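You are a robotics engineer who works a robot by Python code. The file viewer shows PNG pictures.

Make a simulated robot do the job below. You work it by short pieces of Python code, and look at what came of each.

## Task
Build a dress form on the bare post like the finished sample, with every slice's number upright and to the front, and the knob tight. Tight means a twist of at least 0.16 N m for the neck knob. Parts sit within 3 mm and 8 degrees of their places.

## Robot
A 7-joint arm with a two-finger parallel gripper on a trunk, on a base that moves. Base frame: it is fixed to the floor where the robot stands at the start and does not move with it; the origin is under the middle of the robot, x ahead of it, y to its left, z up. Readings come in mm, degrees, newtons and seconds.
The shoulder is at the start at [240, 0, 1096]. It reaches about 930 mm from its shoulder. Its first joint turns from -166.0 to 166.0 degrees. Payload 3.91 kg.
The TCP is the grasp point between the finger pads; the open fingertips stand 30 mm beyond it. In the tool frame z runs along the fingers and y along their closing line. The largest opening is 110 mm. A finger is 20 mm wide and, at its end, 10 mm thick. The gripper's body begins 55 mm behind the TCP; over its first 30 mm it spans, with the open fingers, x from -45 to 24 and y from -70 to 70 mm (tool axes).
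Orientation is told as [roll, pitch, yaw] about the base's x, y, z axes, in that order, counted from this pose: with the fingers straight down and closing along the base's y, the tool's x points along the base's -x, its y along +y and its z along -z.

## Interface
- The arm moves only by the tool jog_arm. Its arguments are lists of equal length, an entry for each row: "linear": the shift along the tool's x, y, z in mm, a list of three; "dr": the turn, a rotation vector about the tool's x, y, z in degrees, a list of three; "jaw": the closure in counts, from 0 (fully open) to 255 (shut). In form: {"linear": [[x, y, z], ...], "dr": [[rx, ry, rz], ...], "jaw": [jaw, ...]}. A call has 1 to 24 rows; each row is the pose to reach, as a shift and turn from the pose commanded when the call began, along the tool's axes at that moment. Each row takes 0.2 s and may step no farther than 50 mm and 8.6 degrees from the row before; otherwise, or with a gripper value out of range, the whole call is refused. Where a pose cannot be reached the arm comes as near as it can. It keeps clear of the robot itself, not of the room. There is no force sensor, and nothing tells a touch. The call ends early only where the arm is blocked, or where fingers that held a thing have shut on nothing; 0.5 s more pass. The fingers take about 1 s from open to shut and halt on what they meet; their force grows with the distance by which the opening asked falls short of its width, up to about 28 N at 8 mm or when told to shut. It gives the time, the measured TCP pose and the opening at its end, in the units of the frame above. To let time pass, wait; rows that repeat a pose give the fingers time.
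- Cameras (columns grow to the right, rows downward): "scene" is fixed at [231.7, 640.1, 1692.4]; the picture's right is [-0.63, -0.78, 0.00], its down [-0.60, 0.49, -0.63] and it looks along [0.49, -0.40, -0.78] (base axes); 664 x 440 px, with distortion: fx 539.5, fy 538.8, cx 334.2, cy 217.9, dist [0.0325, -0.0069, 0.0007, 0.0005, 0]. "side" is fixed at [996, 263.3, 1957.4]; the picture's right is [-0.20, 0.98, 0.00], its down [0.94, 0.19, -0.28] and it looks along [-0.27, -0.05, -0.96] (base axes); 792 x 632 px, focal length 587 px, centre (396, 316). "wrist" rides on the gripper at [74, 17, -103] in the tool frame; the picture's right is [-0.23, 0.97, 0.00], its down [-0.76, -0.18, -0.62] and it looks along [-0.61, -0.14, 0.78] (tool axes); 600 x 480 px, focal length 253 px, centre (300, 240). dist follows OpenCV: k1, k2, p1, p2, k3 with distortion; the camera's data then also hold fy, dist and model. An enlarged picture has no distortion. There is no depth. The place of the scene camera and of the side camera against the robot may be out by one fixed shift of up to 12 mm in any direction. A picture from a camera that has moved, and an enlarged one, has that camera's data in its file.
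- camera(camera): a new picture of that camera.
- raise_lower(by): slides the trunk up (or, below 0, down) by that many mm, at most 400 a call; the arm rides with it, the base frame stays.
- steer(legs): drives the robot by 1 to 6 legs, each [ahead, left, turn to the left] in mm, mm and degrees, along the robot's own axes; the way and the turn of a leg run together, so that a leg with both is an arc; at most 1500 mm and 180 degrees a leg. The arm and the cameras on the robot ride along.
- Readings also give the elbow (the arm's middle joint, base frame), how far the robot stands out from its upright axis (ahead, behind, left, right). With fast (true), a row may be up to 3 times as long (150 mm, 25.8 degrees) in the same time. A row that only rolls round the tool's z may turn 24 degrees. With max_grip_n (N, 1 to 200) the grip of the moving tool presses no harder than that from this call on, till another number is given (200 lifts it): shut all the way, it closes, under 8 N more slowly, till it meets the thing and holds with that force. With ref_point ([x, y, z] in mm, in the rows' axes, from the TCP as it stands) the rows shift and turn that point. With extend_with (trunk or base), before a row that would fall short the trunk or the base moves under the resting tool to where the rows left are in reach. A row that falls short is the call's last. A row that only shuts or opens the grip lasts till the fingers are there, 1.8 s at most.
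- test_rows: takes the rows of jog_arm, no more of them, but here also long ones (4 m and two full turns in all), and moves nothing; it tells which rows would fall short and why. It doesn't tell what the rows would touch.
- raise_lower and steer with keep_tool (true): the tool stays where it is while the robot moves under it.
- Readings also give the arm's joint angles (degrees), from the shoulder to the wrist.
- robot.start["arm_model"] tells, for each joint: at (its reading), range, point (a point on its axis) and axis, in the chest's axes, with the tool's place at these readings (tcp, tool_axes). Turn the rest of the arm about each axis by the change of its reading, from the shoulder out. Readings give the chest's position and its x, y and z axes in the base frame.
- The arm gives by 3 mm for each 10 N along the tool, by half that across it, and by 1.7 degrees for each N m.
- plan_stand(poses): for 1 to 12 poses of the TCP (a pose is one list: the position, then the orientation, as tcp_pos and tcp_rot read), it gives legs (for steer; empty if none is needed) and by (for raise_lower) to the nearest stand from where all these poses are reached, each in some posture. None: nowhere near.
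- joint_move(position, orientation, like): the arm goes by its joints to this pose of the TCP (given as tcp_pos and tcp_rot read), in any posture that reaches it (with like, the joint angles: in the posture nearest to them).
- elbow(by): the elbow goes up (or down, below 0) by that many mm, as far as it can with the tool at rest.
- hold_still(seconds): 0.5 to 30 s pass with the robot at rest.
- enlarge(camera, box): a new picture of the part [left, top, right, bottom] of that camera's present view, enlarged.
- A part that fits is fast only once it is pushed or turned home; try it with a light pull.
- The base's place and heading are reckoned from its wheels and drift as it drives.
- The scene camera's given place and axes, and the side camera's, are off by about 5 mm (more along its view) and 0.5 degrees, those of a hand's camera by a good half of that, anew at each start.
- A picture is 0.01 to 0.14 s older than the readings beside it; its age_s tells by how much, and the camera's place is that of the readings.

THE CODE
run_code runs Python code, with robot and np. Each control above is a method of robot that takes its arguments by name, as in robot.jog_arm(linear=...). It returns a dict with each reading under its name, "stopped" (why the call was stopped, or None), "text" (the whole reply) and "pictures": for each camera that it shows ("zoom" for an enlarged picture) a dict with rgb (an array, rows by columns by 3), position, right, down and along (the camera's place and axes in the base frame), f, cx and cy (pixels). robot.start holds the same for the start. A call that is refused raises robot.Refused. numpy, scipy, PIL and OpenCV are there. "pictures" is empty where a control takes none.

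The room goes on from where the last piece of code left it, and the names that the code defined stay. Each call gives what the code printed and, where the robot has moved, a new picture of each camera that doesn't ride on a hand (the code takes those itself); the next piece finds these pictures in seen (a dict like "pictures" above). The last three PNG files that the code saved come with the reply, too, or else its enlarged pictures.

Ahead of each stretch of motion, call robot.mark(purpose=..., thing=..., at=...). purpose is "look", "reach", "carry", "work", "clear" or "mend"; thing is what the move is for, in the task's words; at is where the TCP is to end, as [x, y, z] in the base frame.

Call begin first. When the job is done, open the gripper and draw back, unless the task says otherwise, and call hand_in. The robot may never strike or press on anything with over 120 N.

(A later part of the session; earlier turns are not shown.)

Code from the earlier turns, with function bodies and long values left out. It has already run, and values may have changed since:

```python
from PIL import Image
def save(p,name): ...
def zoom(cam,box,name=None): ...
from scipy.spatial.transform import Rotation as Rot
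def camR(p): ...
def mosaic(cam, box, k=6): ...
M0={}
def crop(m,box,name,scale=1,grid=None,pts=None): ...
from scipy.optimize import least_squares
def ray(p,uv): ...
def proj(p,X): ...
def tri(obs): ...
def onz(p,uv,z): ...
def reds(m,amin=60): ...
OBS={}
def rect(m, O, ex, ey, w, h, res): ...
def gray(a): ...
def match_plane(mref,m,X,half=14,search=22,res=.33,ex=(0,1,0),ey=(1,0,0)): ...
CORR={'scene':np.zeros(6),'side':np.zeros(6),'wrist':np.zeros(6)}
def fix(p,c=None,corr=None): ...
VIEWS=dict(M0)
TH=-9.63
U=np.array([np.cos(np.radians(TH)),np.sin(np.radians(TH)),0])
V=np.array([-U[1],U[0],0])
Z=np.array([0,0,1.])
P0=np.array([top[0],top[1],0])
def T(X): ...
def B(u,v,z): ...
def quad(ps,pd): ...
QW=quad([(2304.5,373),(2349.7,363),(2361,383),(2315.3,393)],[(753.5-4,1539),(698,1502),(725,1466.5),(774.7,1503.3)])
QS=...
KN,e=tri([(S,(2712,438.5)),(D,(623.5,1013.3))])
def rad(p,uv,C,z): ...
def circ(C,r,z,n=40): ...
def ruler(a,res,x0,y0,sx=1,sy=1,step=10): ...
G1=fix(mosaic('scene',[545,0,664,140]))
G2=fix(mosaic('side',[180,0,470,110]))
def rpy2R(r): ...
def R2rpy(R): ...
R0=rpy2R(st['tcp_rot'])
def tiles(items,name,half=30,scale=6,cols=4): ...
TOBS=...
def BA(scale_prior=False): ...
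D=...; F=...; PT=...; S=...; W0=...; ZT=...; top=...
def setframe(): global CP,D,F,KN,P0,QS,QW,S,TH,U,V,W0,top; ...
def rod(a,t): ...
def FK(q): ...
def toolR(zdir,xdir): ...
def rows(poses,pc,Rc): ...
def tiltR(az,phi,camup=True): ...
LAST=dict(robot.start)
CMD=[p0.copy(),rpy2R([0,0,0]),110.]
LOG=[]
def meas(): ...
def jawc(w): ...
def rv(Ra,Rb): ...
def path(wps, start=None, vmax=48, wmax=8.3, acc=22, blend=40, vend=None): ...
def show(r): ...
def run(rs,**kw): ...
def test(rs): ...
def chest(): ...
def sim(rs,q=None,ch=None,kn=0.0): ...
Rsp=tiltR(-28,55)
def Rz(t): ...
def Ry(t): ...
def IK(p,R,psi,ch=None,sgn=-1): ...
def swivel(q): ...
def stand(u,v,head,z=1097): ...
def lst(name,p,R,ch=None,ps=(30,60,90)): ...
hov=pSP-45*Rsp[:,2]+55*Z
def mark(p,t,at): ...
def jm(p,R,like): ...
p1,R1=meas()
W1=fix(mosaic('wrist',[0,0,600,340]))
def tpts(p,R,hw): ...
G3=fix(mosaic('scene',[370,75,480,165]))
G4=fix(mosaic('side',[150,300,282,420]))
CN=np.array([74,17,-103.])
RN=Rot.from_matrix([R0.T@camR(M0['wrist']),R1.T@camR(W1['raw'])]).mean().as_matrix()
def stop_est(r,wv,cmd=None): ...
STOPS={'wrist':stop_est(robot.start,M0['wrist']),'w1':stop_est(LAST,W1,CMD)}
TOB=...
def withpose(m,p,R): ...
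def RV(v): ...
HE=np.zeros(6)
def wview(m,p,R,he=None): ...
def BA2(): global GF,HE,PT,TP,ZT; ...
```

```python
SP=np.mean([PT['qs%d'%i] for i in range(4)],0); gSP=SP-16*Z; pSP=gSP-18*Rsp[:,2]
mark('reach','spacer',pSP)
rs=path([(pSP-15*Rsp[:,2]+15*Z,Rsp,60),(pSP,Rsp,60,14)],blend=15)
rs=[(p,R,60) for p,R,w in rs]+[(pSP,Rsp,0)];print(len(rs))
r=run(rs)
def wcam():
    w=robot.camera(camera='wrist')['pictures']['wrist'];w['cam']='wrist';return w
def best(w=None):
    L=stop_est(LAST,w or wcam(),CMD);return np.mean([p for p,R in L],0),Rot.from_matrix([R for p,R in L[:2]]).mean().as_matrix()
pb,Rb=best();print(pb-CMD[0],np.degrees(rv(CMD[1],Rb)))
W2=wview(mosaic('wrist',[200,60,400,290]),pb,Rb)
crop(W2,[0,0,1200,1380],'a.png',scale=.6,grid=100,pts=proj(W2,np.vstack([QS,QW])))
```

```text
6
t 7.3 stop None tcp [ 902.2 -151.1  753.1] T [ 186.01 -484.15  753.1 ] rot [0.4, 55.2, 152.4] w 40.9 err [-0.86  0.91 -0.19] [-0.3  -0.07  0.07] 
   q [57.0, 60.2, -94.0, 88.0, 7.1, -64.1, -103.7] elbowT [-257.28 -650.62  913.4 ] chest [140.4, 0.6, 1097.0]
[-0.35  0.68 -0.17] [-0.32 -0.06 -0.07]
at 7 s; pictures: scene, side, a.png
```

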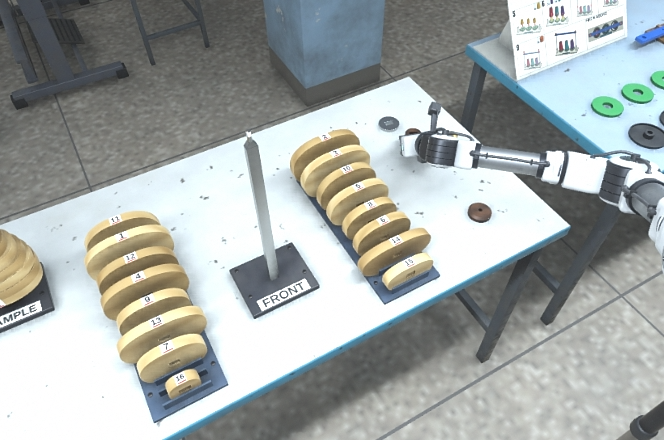

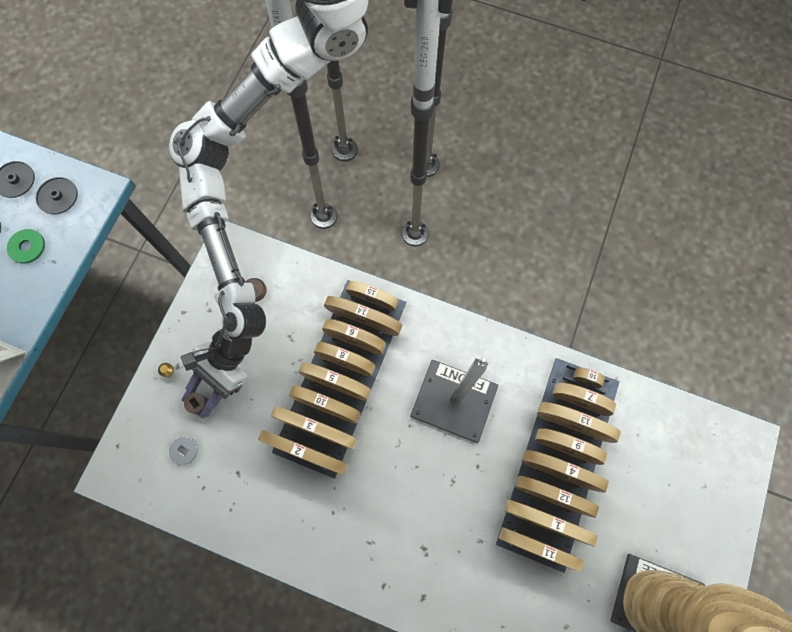

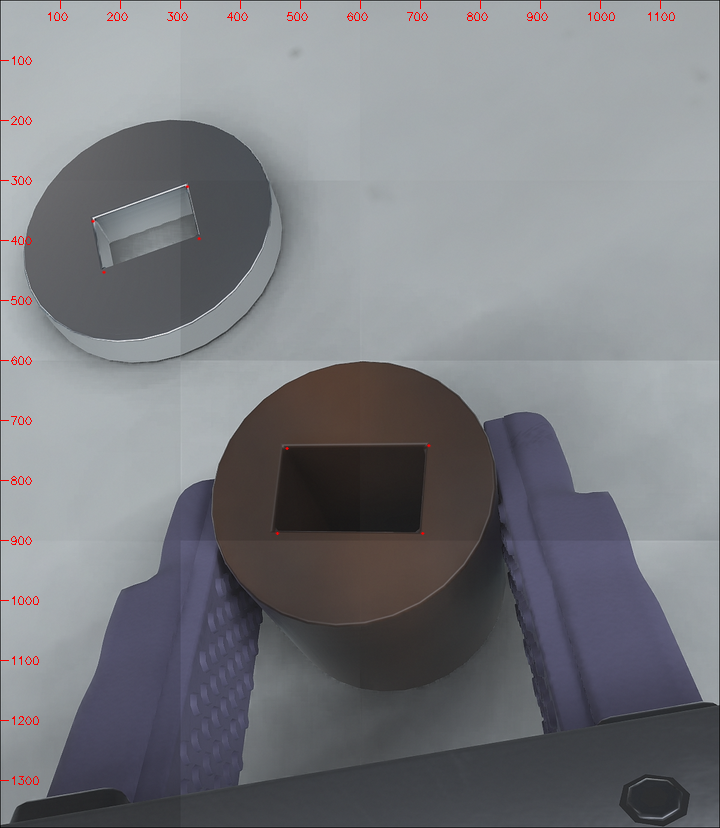

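```python
CMD[0]=pb.copy();CMD[1]=Rb.copy()
HWID={1:86,2:89,3:87,4:82,5:75,6:67,7:61,8:64,9:68,10:73,11:77,12:78,13:81,14:85,15:56,16:29}
INRACK=set(range(1,17));STACKZ=[ZT+14]
def obstacles():
    O={'table':([-199,-645,0],[460,860,ZT]),'table2':([-210,-1900,0],[700,-850,760]),'plate':([-65,-76,0],[65,76,ZT+14]),'post':([-6,-10,0],[6,10,top[2]]),'sample':([150,398,0],[290,580,1175])}
    for n in INRACK:
        t=T(PT['r%d'%n]);O['s%d'%n]=([t[0]-3,t[1]-HWID[n],0],[t[0]+18,t[1]+HWID[n],t[2]])
    for sg in(1,-1): O['rack%d'%sg]=([-175,sg*240-45,0],[245,sg*240+45,ZT+36])
    if STACKZ[0]>ZT+70: O['stack']=([-66,-89,0],[66,89,STACKZ[0]])
    return O
def grid(lo,hi,st=12): return np.stack(np.meshgrid(*[np.linspace(a,b,max(2,int((b-a)/st)+1)) for a,b in zip(lo,hi)]),-1).reshape(-1,3)
BODY=np.vstack([grid([-24,-57,-100],[24,57,-55]),grid([-45,-17,-100],[-24,17,-55])])
def clear(rs,held=None,w=None,ch=None,q=None,ps=None,lim=45):
    O=obstacles();res={};sm=sim(rs,q=q,ch=ch)
    for i,((p,R,wd),(qq,el,wr,er)) in enumerate(zip(rs,sm)):
        wd=max(wd,w or 0);f=np.vstack([grid([-10,wd/2,2],[10,wd/2+10,30]),grid([-10,wd/2,-70],[10,wd/2+15,2])])
        parts={'body':(p+BODY@R.T,0),'fing':(p+np.vstack([f,f*[1,-1,1]])@R.T,0),'cam':(p+np.array([[83,19,-114]])@R.T,23),'wrist':(p+np.linspace(-125,-205,5)[:,None]*R[:,2],44),
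               'fore':(wr+np.linspace(0,1,30)[:,None]*(el-wr),45),'elbow':(el[None],65)}
        if held is not None: parts['held']=(p+held@R.T,0)
        for pn,(X,rad_) in parts.items():
            X=T(X)
            for on,(lo,hi) in O.items():
                d=np.linalg.norm(np.maximum(0,np.maximum(lo-X,X-hi)),axis=1).min()-rad_
                if d<res.get((pn,on),(lim,0))[0]: res[(pn,on)]=(round(d),i)
    print(len(rs),'rows; clearances',{a+'-'+b:v for (a,b),v in res.items()},'\n  sim end q',sm[-1][0].round(),'psi',[round(swivel(x[0])) for x in sm[::3]+sm[-1:]],'maxerr %.1f'%max(x[3] for x in sm))
def holeang(Q): l=Q[1]-Q[0]+Q[2]-Q[3];s_=Q[3]-Q[0]+Q[2]-Q[1];l=l+np.cross(Z,s_)*np.sign(np.cross(Z,s_)@l);return np.degrees(np.arctan2(l[1],l[0]))%180
Qn=np.array([onz(W2,np.array(uv)/.6,SP[2]) for uv in ((282.5,445.5),(428,443.5),(421.5,533),(273,531.5))]);print(holeang(Qn),holeang(QS),Qn.mean(0)-SP)
hT=(Qn.mean(0)-pb)@Rb   # top of hole in tool
Rpl=RV([0,0,TH+90-holeang(Qn)])@Rb
def over(ztop,R,h): return B(0,0,ztop)-R@h
pO=over(top[2]+40+10,Rpl,hT)
heldS=hT+(grid([-21,-21,-40],[21,21,0]))@Rb
rs=path([(pb+[0,0,170],Rb,0),(pO-70*V+12*Z,Rpl,0),(pO,Rpl,0)],blend=90)
clear(rs,heldS,41);print(test(rs))
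```

```text
49.37127926484493 49.153731048988305 [0.47 0.09 0.  ]
18 rows; clearances {'fing-table': (26, 0), 'held-table': (18, 0), 'fing-post': (21, 16), 'held-post': (10, 17)} 
  sim end q [   3.   98.  -68.   92.   42. -102. -109.] psi [71, 72, 73, 74, 76, 79, 80] maxerr 0.0
every row is in reach
at 7 s; pictures: scene, side
```

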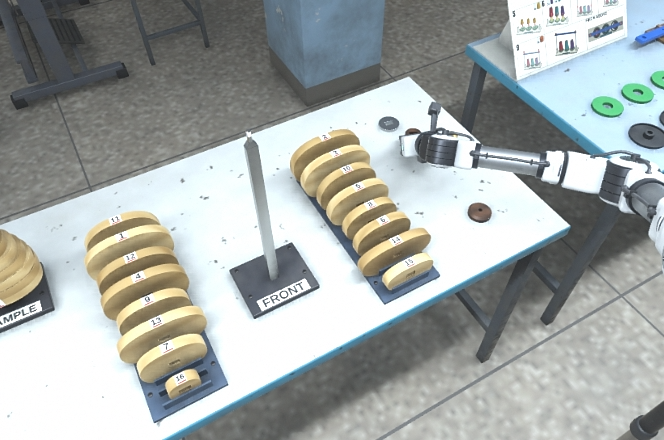

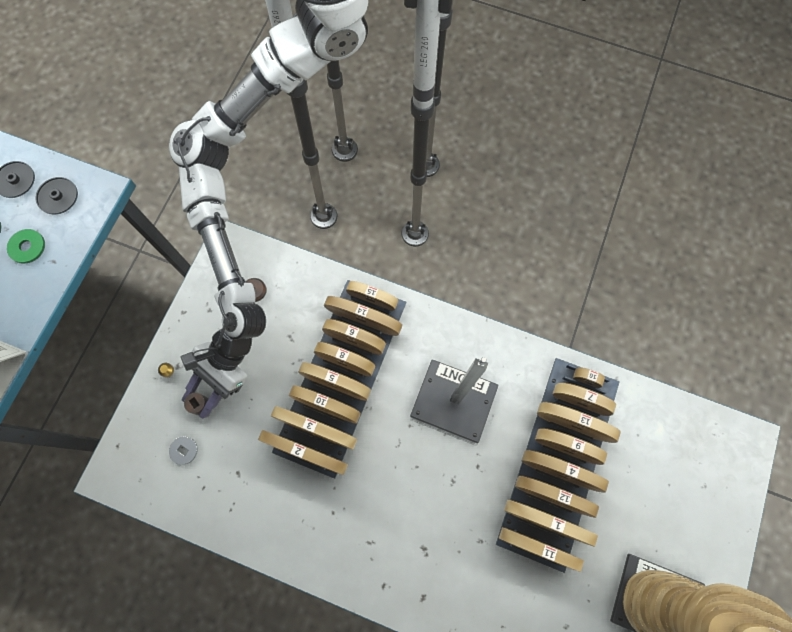

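```python
rs=path([(pb+[0,0,170],Rb,0),(pO-80*V+32*Z,Rpl,0),(pO,Rpl,0)],blend=80)
clear(rs,heldS,41)
mark('carry','spacer',over(ZT+14+40,Rpl,hT))
r=run(rs)
pb,Rb=best();print(pb-CMD[0],np.degrees(rv(CMD[1],Rb)))
def look(cam,X,half=55):
    base=fix(robot.start['pictures'][cam],cam);uv=proj(base,X);Wd,H={'scene':(664,440),'side':(792,632)}[cam]
    hw=max(half,Wd/12);hh=hw*H/Wd
    l=int(np.clip(uv[0]-hw,0,Wd-2*hw));t=int(np.clip(uv[1]-hh,0,H-2*hh))
    return fix(zoom(cam,[l,t,l+int(2*hw),t+int(2*hh)]),cam)
def hole(z,a=6.8,b=10.8): return np.array([B(i*a,j*b,z) for i,j in((1,1),(1,-1),(-1,-1),(-1,1))])
zt=top[2]+50
A1=look('scene',B(0,0,zt-20));A2=look('side',B(0,0,zt-20))
pts=np.vstack([hole(zt),circ(P0,20.7,zt),circ(P0,20.7,zt-40)])
tiles([(A,proj(A,B(0,0,zt-20)),proj(A,pts)) for A in (A1,A2)],'a.png',half=180,scale=2,cols=2)
save(wcam(),'b.png')
```

```text
18 rows; clearances {'fing-table': (27, 0), 'held-table': (18, 0), 'fing-post': (21, 17), 'held-post': (10, 17)} 
  sim end q [   3.   98.  -68.   92.   43. -102. -108.] psi [71, 72, 73, 74, 76, 80, 81] maxerr 0.0
t 11.4 stop None tcp [ 784.5  352.6 1185. ] T [ -15.39   -7.7  1185.  ] rot [-0.5, 55.3, -177.6] w 40.9 err [-0.75 -4.33  2.98] [ 0.55 -0.07  0.01] 
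   q [4.5, 101.0, -70.0, 92.1, 45.9, -99.8, -106.3] elbowT [-145.83 -380.72 1176.7 ] chest [140.4, 0.5, 1097.1]
[ 0.46 -2.94  1.62] [ 0.49 -0.08 -0.12]
at 11 s; pictures: scene, side, a.png, b.png
```

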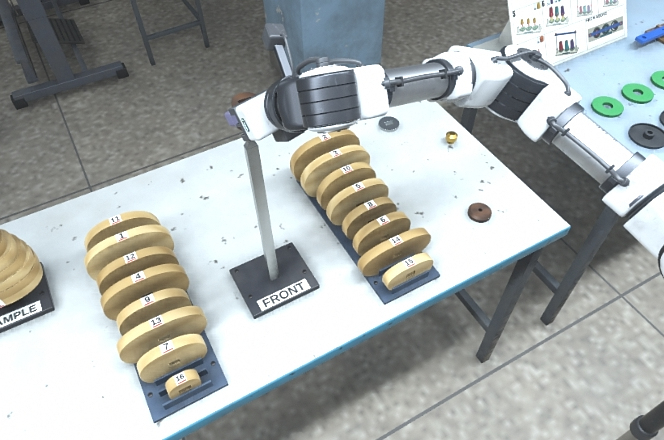

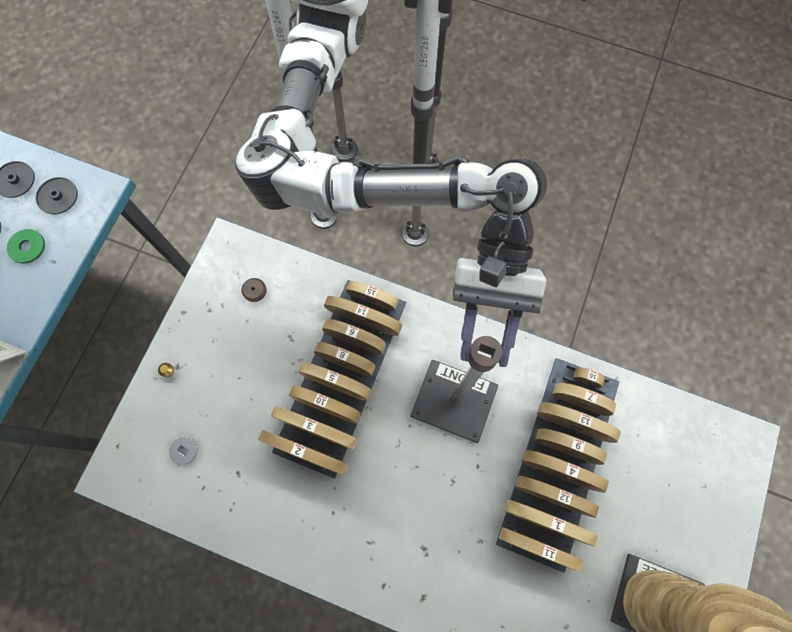

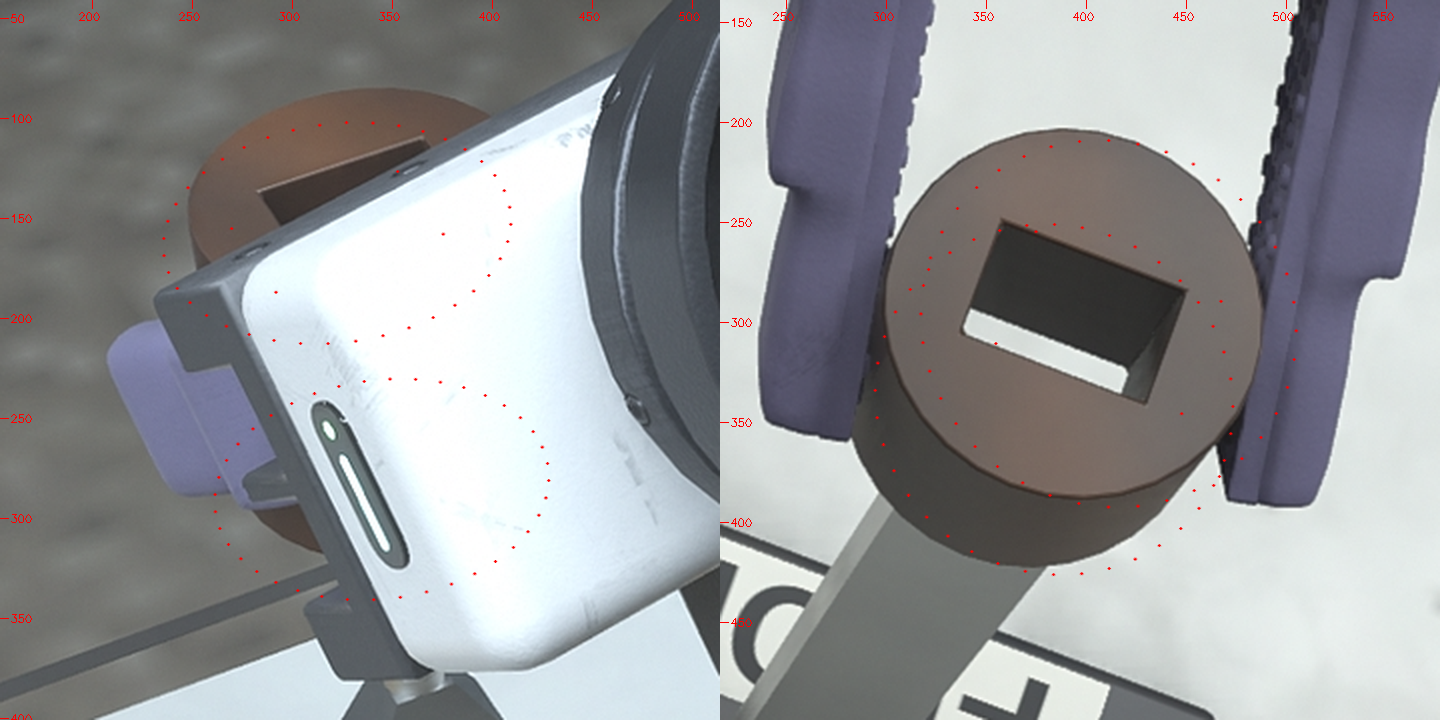

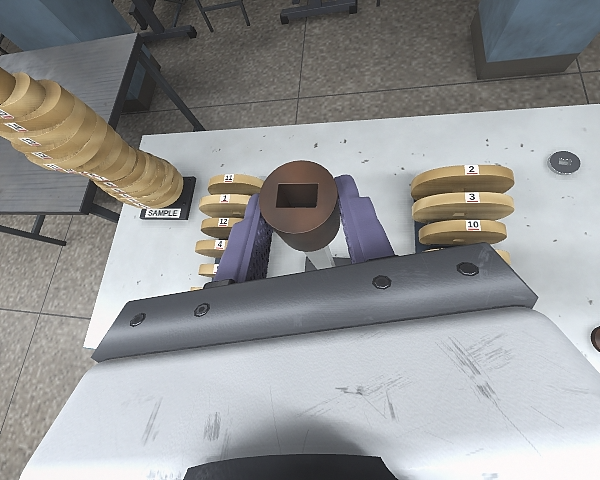

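```python
pc,Rc=hov.copy(),Rsp.copy()
for c0,part,_,_ in LOG:
    l=(part[-1][0]-c0[0])@c0[1];Rr=c0[1].T@part[-1][1];pc,Rc=pc+Rc@l,Rc@Rr
CMD[0],CMD[1]=pc,Rc
for p,R in stop_est(LAST,wcam()): print(p-pc,np.degrees(rv(Rc,R)))
c,Rch=chest();pf,Rf,_,_=FK(LAST['joint angles']);print('fk',c+Rch@pf-pc,np.degrees(rv(Rc,Rch@Rf)))
def tile2uv(A,X,half,scale,xy,col=0): uv=proj(A,X);return np.array([int(uv[0])-half+(xy[0]-col*2*half*scale)/scale,int(uv[1])-half+xy[1]/scale])
Xc=B(0,0,zt-20)
qd=[tile2uv(A2,Xc,180,2,xy,1) for xy in((1146,405),(960,334),(1001.5,218),(1188,290))]
for a,b in zip(((257,191),(423,137)),qd): X,e=tri([(A1,tile2uv(A1,Xc,180,2,a)),(A2,b)]);print(T(X),e)
Q=np.array([onz(A2,uv,X[2]) for uv in qd]);print(T(Q.mean(0)),holeang(Q)-90-TH,'by cmd',T(pc+Rc@hT))
pb,Rb=best();W3=wview(mosaic('wrist',[0,40,600,300]),pb,Rb);ST3=stop_est(LAST,W3,CMD)
crop(W3,[0,100,1250,1150],'a.png')
Image.fromarray(ruler(rect(W3,B(220-45,489+60,1200),-V,-Z,120,490,.4),.4,60,1200,-1,-1,20)).save('b.png')
```

```text
[-0.94 -1.07 -0.18] [ 0.22 -0.13 -0.06]
[ 1.92 -1.22 -1.29] [ 0.12 -0.15 -0.31]
fk [ 0.68 -0.96  1.16] [ 0.2  -0.11 -0.17]
[   8.09    6.54 1190.91] [0.04 0.04]
[   7.94  -15.   1190.62] [0.01 0.01]
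[   0.99   -4.16 1190.62] -0.32961403957465585 by cmd [   0.75   -3.19 1191.01]
at 11 s; pictures: a.png, b.png
```

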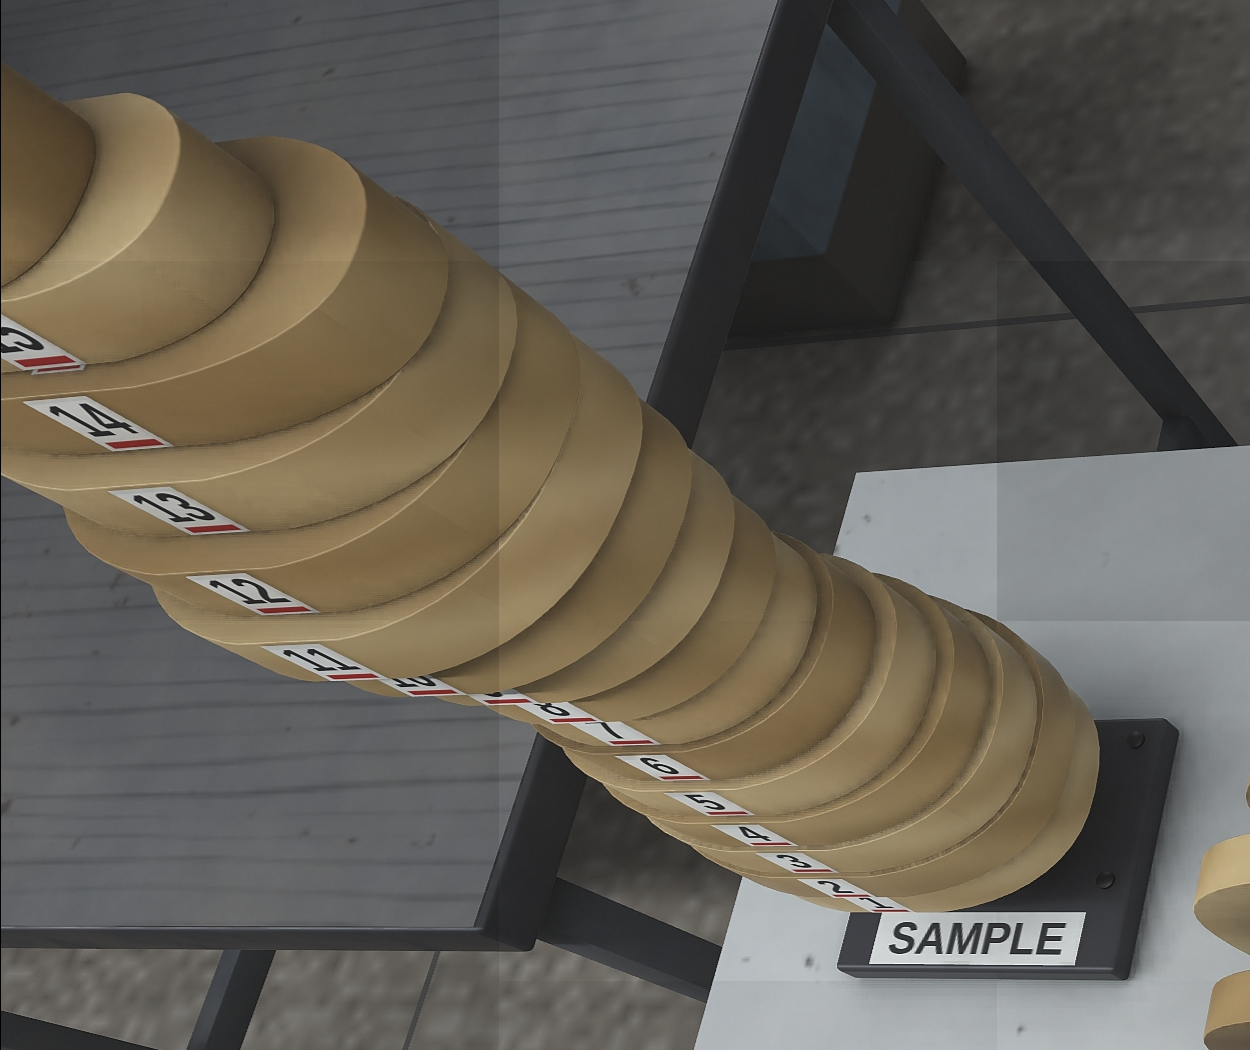

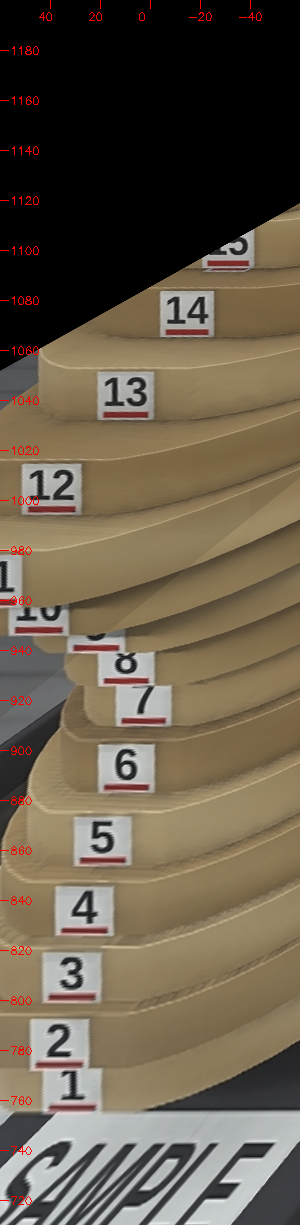

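```python
for z in (730,732,733,734,736):
    Y,q=match_plane(S,D,B(-45,-30,z),half=14,search=5);print(z,Y-B(-45,-30,z),q)
def onplane(p,uv,X0,n): o,d=ray(p,uv);return o+d*((X0-o)@n)/(d@n)
X,e=tri([(S,(48.5,1465.5)),(W0,(2674.5,915))]);vs=T(X)[1]+8.85;print(T(X),vs)
L=sorted([T(onplane(W3,c,B(0,vs,0),V)).tolist() for c,h,a in reds(W3) if c[0]<1000],key=lambda x:x[2]);print(np.array(L))
print(T(onz(D,(1137*3,708*3),731)),T(onz(D,(1102*3,842*3),731)),T(onz(D,(743*3,319*3),731)),T(onz(D,(701*3,432*3),731)))
```

```text
730 [-2.22  1.05  0.  ] 0.9692377
732 [-0.72  0.32  0.  ] 0.9825751
733 [ 0.01 -0.06  0.  ] 0.986374
734 [ 0.75 -0.44  0.  ] 0.98638576
736 [ 2.25 -1.18  0.  ] 0.98708344
[161.98 480.48 785.22] 489.33382705795714
[[ 164.02  489.33  850.62]
 [ 167.07  489.33  871.48]
 [ 171.28  489.33  891.84]
 [ 173.88  489.33  913.49]
 [ 171.02  489.33  934.18]
 [ 166.3   489.33  954.64]
 [ 157.06  489.33  976.  ]
 [ 150.06  489.33  996.92]
 [ 159.14  489.33 1017.83]
 [ 170.96  489.33 1038.96]
 [ 181.9   489.33 1059.94]
 [ 189.91  489.33 1080.87]]
[157.01 413.32 731.  ] [282.83 413.27 731.  ] [-63.25 -74.84 731.  ] [ 63.46 -73.8  731.  ]
at 11 s; pictures: none, as the robot has not moved
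```

```python
ZP=733.0
off=T(Q.mean(0))   # hole top now
pa=CMD[0]-off[0]*U-(off[1]+.4)*V; Ra=RV([0,0,.2])@CMD[1]
zb=off[2]-40
def atb(z): return pa+(z-zb)*Z
rs=path([(atb(top[2]+2),Ra,0,8),(atb(1098),Ra,0,13),(atb(ZP+14),Ra,0,38),(atb(ZP+.6),Ra,0,8)],blend=4,acc=12)
clear(rs,None,41)
r=run(rs)
pb,Rb=best();print(pb-CMD[0],np.degrees(rv(CMD[1],Rb)))
A2=look('side',B(0,0,ZP+40));A1=look('scene',B(0,0,ZP+40))
pts=np.vstack([circ(P0,20.7,ZP+40),circ(P0,20.7,ZP)])
tiles([(A,proj(A,B(0,0,ZP+30)),proj(A,pts)) for A in (A1,A2)],'a.png',half=180,scale=2,cols=2)
save(wcam(),'b.png')
```

```text
18 rows; clearances {'fing-post': (9, 17), 'body-post': (39, 6), 'cam-post': (32, 17), 'fing-plate': (10, 17), 'fing-table': (24, 17), 'body-plate': (34, 17), 'body-table': (44, 17)} 
  sim end q [   6.   71. -103.   91.   14.  -80.  -82.] psi [84, 84, 84, 84, 84, 84, 84] maxerr 0.0
t 15.4 stop None tcp [785.1 357.4 767.6] T [-15.62  -2.87 767.6 ] rot [0.0, 55.3, -176.8] w 40.9 err [-0.01 -0.15 -0.56] [-0.06 -0.14  0.13] 
   q [6.0, 70.5, -102.5, 90.9, 13.6, -80.2, -82.8] elbowT [-158.34 -390.58  967.6 ] chest [140.4, 0.5, 1096.5]
[ 0.43 -0.17 -0.39] [-0.13 -0.11  0.01]
at 15 s; pictures: scene, side, a.png, b.png
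```

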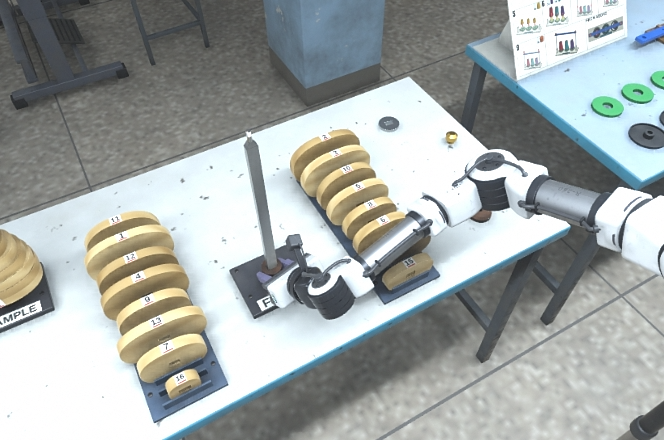

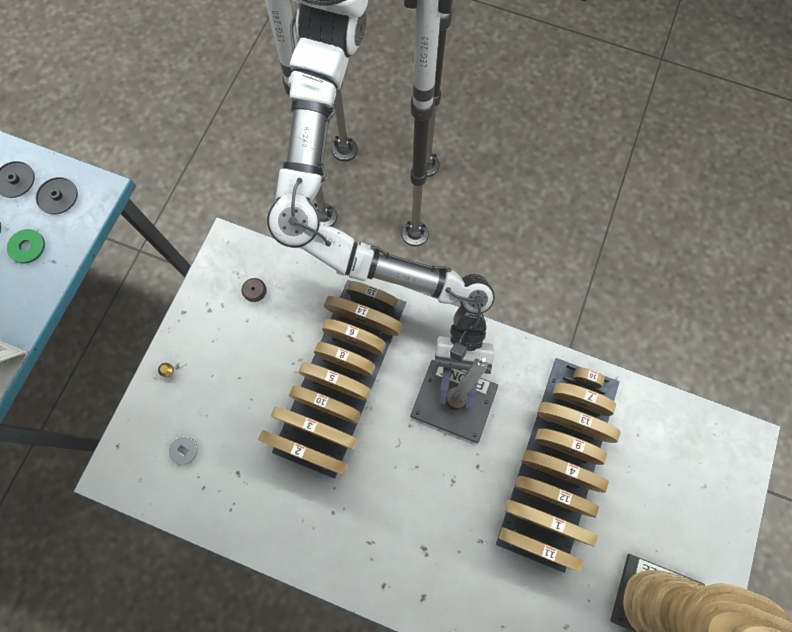

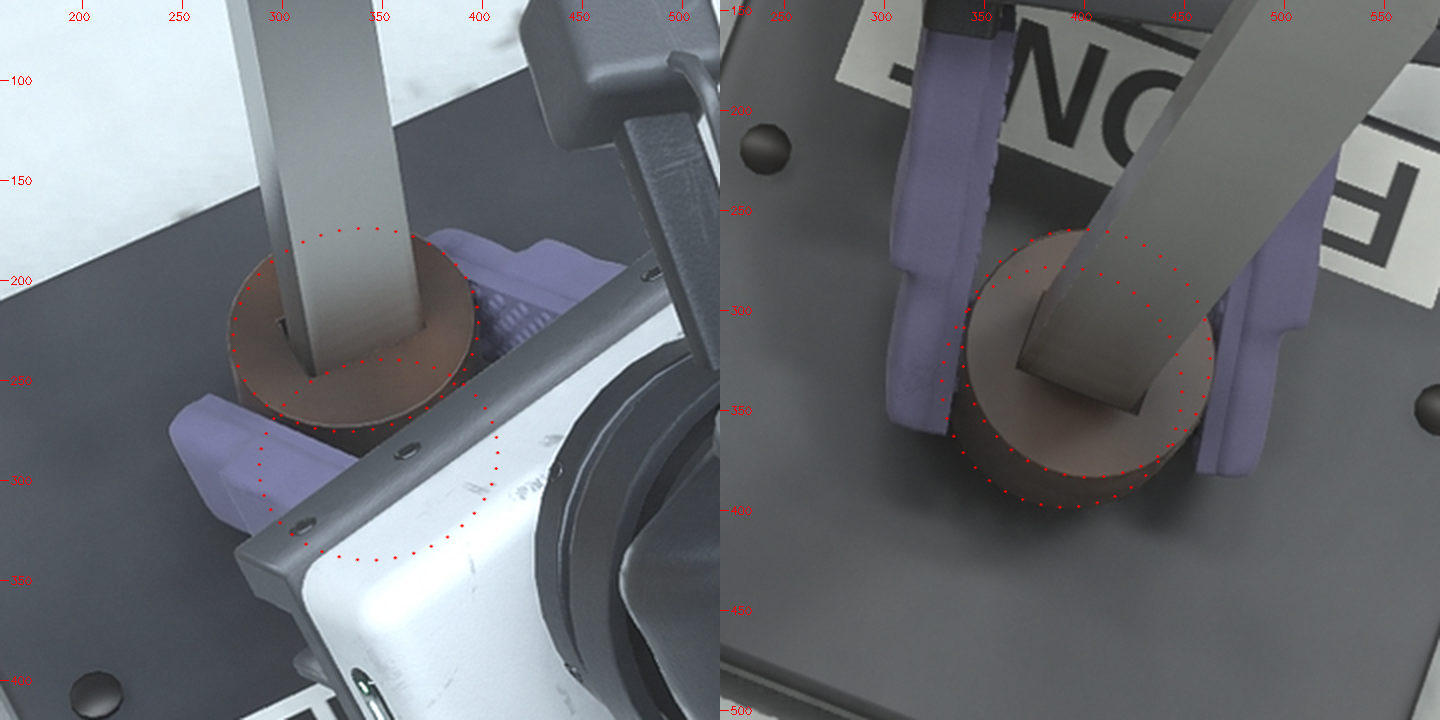

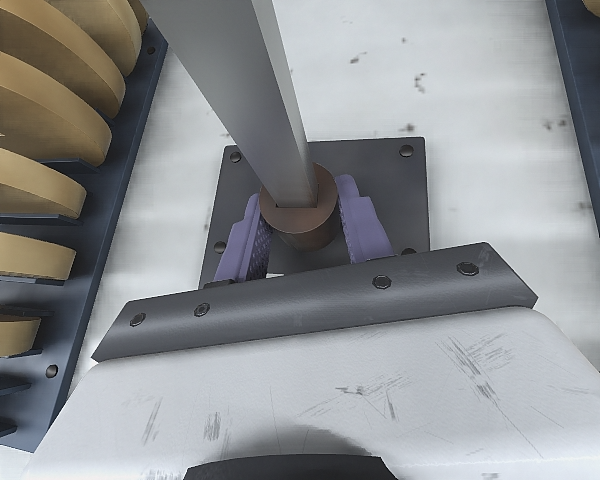

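```python
Cs=B(219.9,489.3,0)
m=dict(W0);m['rgb']=(255*(W0['rgb']/255.)**.5).astype(np.uint8)
crop(m,[2440,860,2700,990],'a.png',scale=4,pts=proj(W0,np.vstack([circ(Cs,20.7,ZP,24),circ(Cs,28,ZP,24)])))
QW=np.array([PT['qw%d'%i] for i in range(4)]);WA=QW.mean(0);print(holeang(QW),TH+90-holeang(QW))
Rw=tiltR(-14,50)
# lowest finger corner (x=-10,z=30) 1.5 mm above the table, under the disc's axis
pW=np.r_[WA[:2],ZT+1.5]-Rw@[-10,0,30]
pa,Ra=CMD[0].copy(),CMD[1].copy()
rel=[(pa,Ra,62)]
hovW=pW-12*Rw[:,2]+22*Z
rsA=path([(pa-45*U+45*Z,Ra,68),(B(-70,-60,930),Ra,72),(B(150,-400,950),Rw,72),(pW-40*Rw[:,2]+90*Z,Rw,72),(hovW,Rw,72)],start=[pa,Ra,62],blend=60)
clear(rsA);print(test(rsA));print(IK(pW,Rw,85))
```

```text
68.08133084655135 12.156350470657756
19 rows; clearances {'fing-table': (31, 18), 'fing-plate': (23, 0), 'fing-post': (17, 0), 'cam-post': (44, 0)} 
  sim end q [  48.   72.  -94.   69.   33.  -44. -122.] psi [84, 83, 83, 83, 83, 83, 83, 83] maxerr 0.0
every row is in reach
(array([  44.68,   70.87,  -96.24,   62.48,   32.7 ,  -39.89, -120.68]), array([ 506.01, -212.82,  974.86]), np.float64(652.2252315744506))
at 15 s; pictures: scene, side, a.png
```

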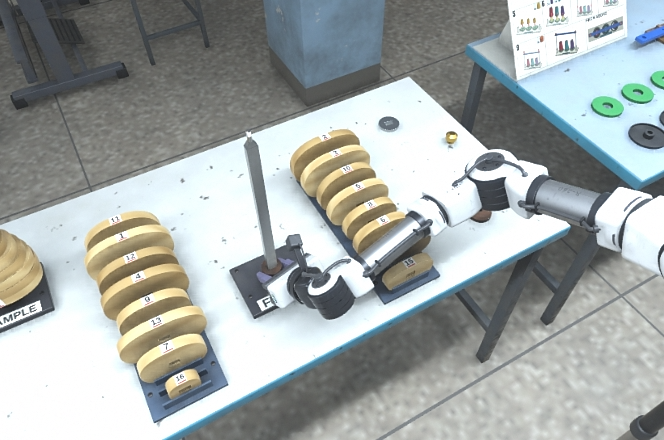

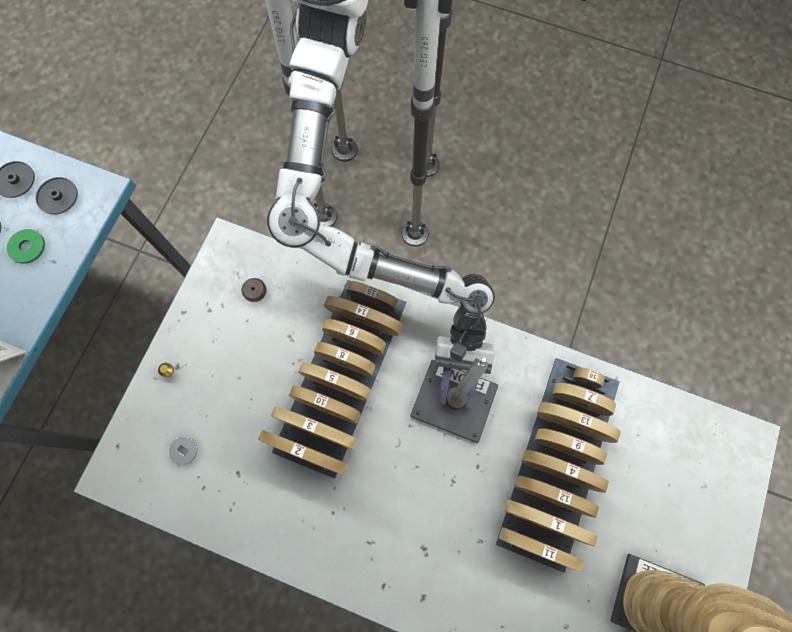

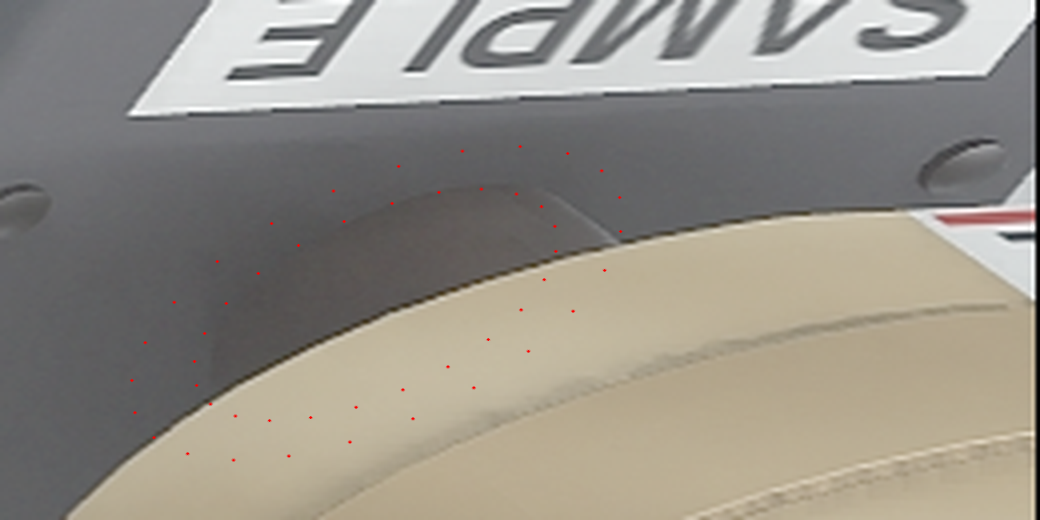

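```python
mark('clear','spacer',rsA[2][0])
r=run(rel+rsA[:3])
mark('reach','support disc',pW)
rs=path([(B(-70,-60,930),Ra,72),(B(150,-400,950),Rw,72),(pW-40*Rw[:,2]+90*Z,Rw,72),(hovW,Rw,72)],blend=60)
clear(rs);r=run(rs)
pb,Rb=best();print(pb-CMD[0],np.degrees(rv(CMD[1],Rb)))
W4=wview(mosaic('wrist',[200,100,400,260]),pb,Rb)
crop(W4,[0,0,1200,960],'a.png',grid=50,pts=proj(W4,np.vstack([QW,circ(WA,27.6,WA[2]),circ(WA,27.6,ZT)])))
```

```text
t 17.3 stop None tcp [734.5 347.1 854. ] T [-63.74 -21.6  854.  ] rot [-0.1, 55.4, -176.8] w 69.6 err [0.23 1.02 0.3 ] [ 0.   -0.24  0.22] 
   q [9.5, 75.8, -98.2, 106.9, 19.0, -92.7, -83.8] elbowT [-142.51 -411.81 1002.2 ] chest [140.3, 0.6, 1096.7]
17 rows; clearances {'fing-post': (36, 2), 'fing-table': (31, 16)} 
  sim end q [  48.   72.  -95.   69.   33.  -44. -121.] psi [83, 83, 83, 84, 84, 83, 83] maxerr 0.0
t 21.1 stop None tcp [ 987.8 -159.5  778.2] T [ 271.8  -477.91  778.2 ] rot [0.4, 50.2, 166.4] w 72.6 err [ 1.47 -1.33  1.29] [-0.3  -0.13  0.09] 
   q [47.4, 72.1, -94.4, 68.6, 32.9, -44.3, -121.7] elbowT [-203.59 -628.3   982.6 ] chest [140.4, 0.6, 1096.7]
[ 0.84 -0.99  0.96] [-0.34 -0.12 -0.03]
at 21 s; pictures: scene, side, a.png
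```

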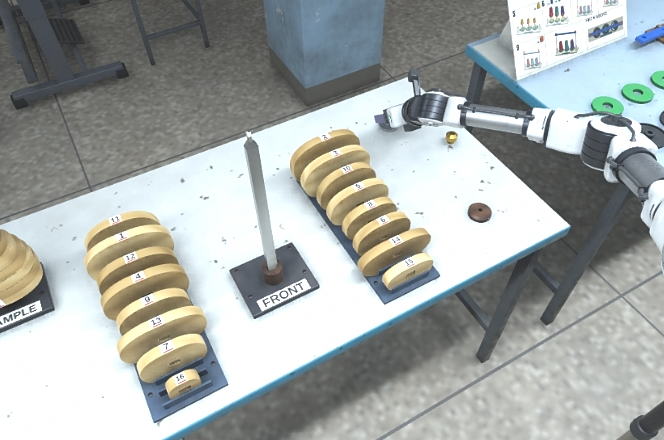

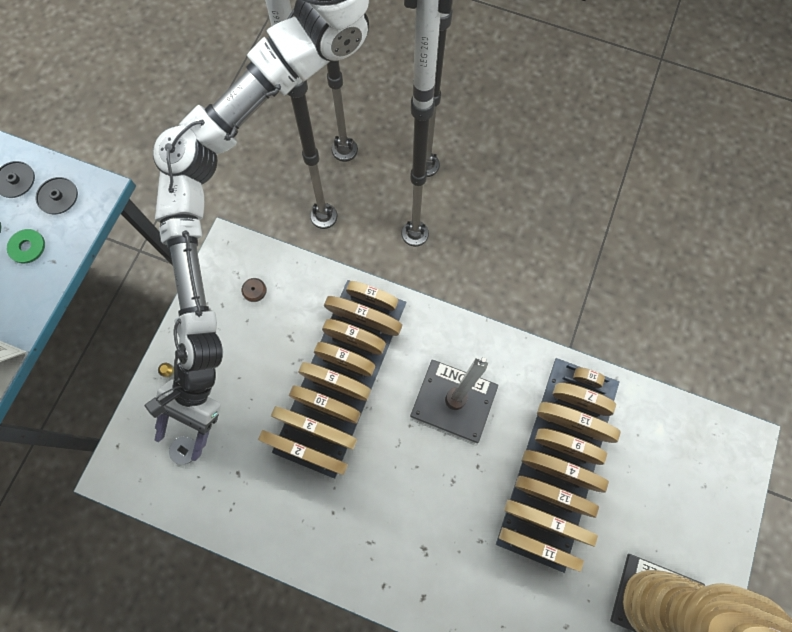

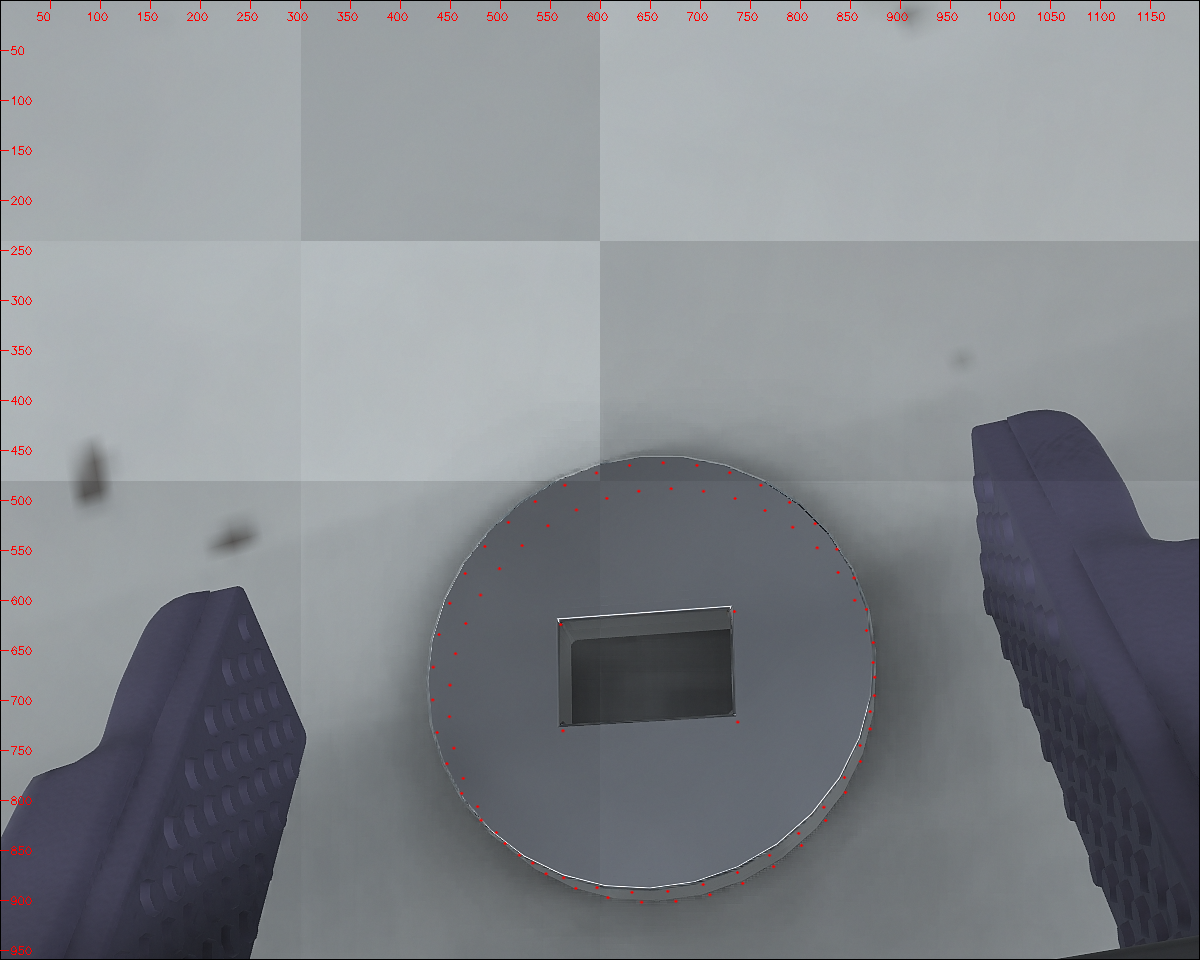

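```python
def pnp(m,X,uv,p,R,sp=3.,sr=.15,spx=1.):
    X=np.array(X);uv=np.array(uv,float)
    f=lambda x:np.r_[((proj(wview(m,p+x[:3],RV(x[3:])@R),X)-uv)/spx).ravel(),x[:3]/sp,x[3:]/sr]
    s=least_squares(f,np.zeros(6));s=least_squares(f,s.x,loss='soft_l1');return p+s.x[:3],RV(s.x[3:])@R,np.sqrt(np.mean(s.fun[:-6]**2))*spx
X=list(QW);uv=[(558,619),(731,606),(735.5,715),(559.5,726)]
for k in('sb2','sb3'):
    Y,q=match_plane(D,W4,PT[k],half=8,search=4);print(q);X.append(PT[k]);uv.append(proj(W4,Y))
pt,Rt,e=pnp(W4,X,uv,pb,Rb,sp=1);print(pt-CMD[0],np.degrees(rv(CMD[1],Rt)),e)
d=pt-CMD[0];assert np.linalg.norm(d)<3
mark('reach','support disc',pW)
Rw2=RV([.25,.1,0])@Rw;pg=pW-d*.6
rs=path([(pg,Rw2,72,12)]);r=run(rs+[(pg,Rw2,0)])
pb,Rb=best();print(pb-CMD[0],np.degrees(rv(CMD[1],Rb)))
W4=wview(mosaic('wrist',[200,100,400,260]),pb,Rb)
crop(W4,[0,0,1200,960],'a.png',grid=50,pts=proj(W4,np.vstack([QW,circ(WA,27.6,WA[2]),circ(WA,27.6,ZT)])))
```

```text
0.9577829
0.67229575
[ 0.39 -0.98  0.03] [-0.38 -0.06 -0.07] 1.7181146691522993
t 23.0 stop None tcp [ 996.4 -160.5  747.6] T [ 280.44 -477.44  747.6 ] rot [-0.5, 50.0, 165.7] w 54.9 err [ 1.38 -0.69  0.42] [ 0.06 -0.18  0.08] 
   q [44.7, 69.9, -94.5, 62.2, 32.6, -40.2, -122.3] elbowT [-199.02 -612.39  968.8 ] chest [140.4, 0.6, 1096.6]
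[ 0.78 -0.6   0.12] [ 0.03 -0.12 -0.02]
at 23 s; pictures: scene, side, a.png
```

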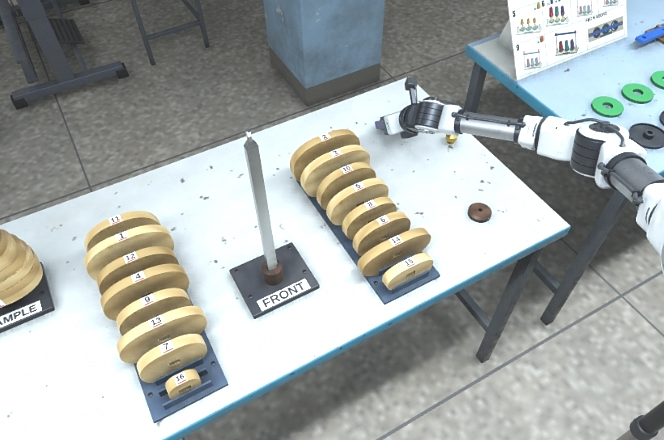

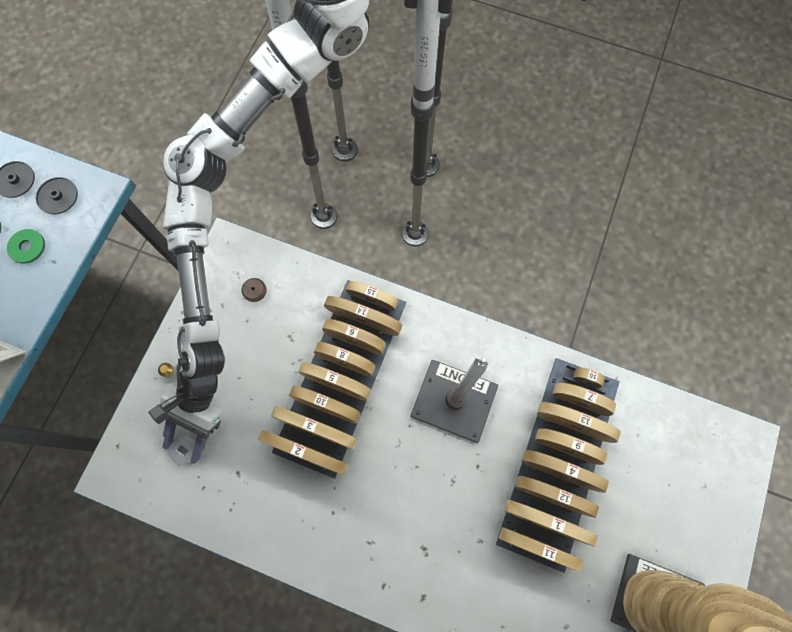

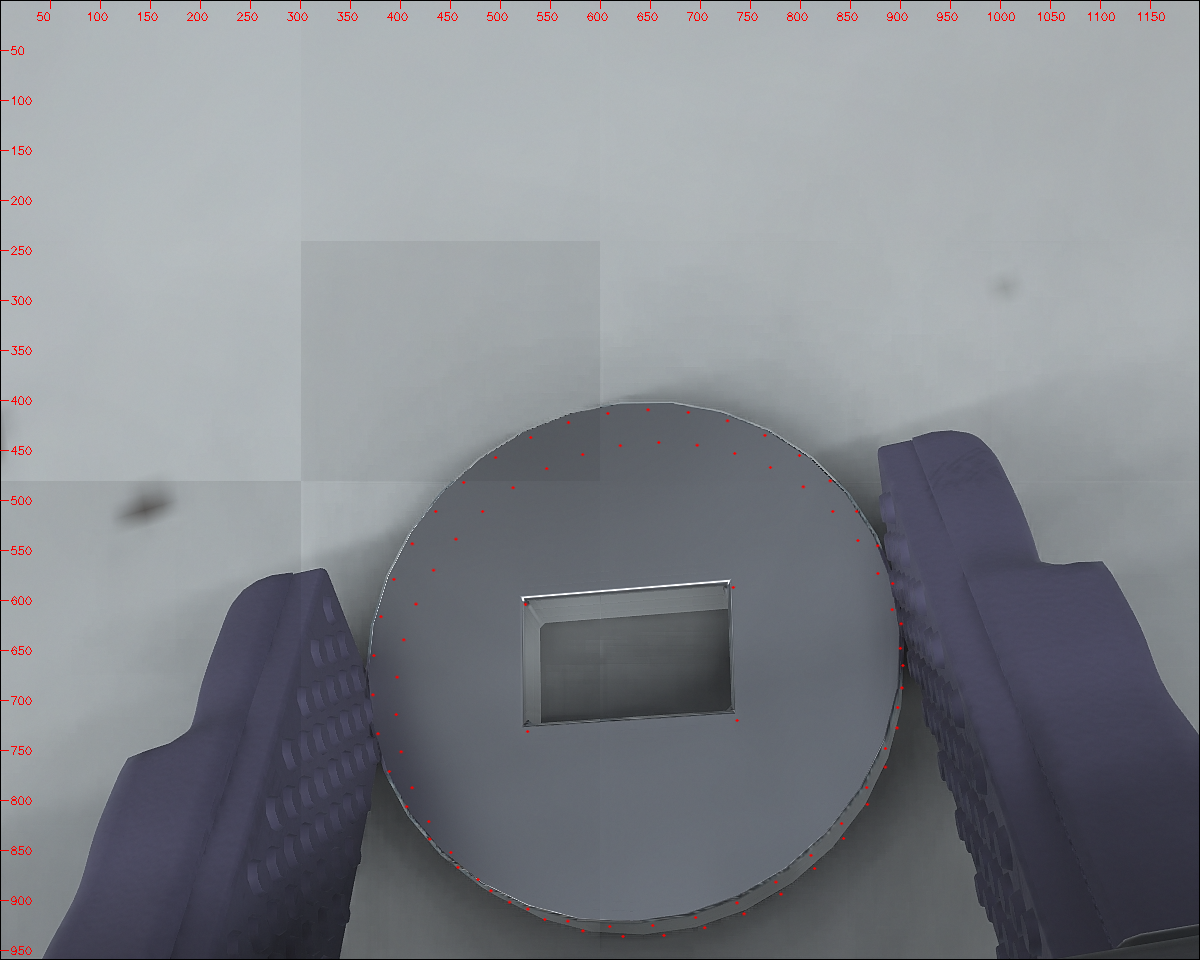

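```python
Qn=np.array([onz(W4,uv,WA[2]) for uv in ((522,597.5),(729.5,581),(734,712),(524,727))]);print(holeang(Qn))
hT=(Qn.mean(0)-pb)@Rb;Rpl=RV([0,0,TH+90-holeang(Qn)])@Rb
zt=top[2]+8+10;pO=over(zt,Rpl,hT)
heldS=hT+(grid([-28,-28,-8],[28,28,0]))@Rb
rs=path([(CMD[0]+[0,0,170]-30*U,CMD[1],0),(pO-80*V+32*Z,Rpl,0),(pO,Rpl,0)],blend=80,acc=18)
clear(rs,heldS,55);tx=test(rs);print(tx);assert 'every row' in tx
mark('carry','support disc',over(ZP+48,Rpl,hT))
r=run(rs)
pb,Rb=best();print(pb-CMD[0],np.degrees(rv(CMD[1],Rb)))
Xc=B(0,0,zt);A1=look('scene',Xc);A2=look('side',Xc)
pts=np.vstack([hole(zt),circ(P0,27.6,zt)])
tiles([(A,proj(A,Xc),proj(A,pts)) for A in (A1,A2)],'a.png',half=180,scale=2,cols=2)
W5=wview(mosaic('wrist',[200,100,400,260]),pb,Rb)
crop(W5,[0,0,1200,960],'b.png',grid=50,pts=proj(W5,np.vstack([pts,top])))
```

```text
68.51727706917886
19 rows; clearances {'body-table': (44, 0), 'fing-table': (16, 0), 'held-table': (14, 0), 'fing-post': (17, 17), 'held-post': (10, 18)} 
  sim end q [  3. 109. -78.  87.  58. -98. -99.] psi [83, 84, 85, 87, 89, 93, 95, 95] maxerr 0.0
every row is in reach
t 27.3 stop None tcp [ 784.9  358.9 1177.9] T [ -16.07   -1.42 1177.9 ] rot [-0.8, 50.0, 177.1] w 54.9 err [0.7  0.78 1.45] [ 0.23 -0.06  0.01] 
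   q [3.2, 109.2, -78.4, 86.6, 58.4, -97.2, -99.1] elbowT [-162.06 -377.22 1222.4 ] chest [140.5, 0.5, 1097.1]
[0.74 0.04 0.5 ] [ 0.17 -0.04 -0.09]
at 27 s; pictures: scene, side, a.png, b.png
```

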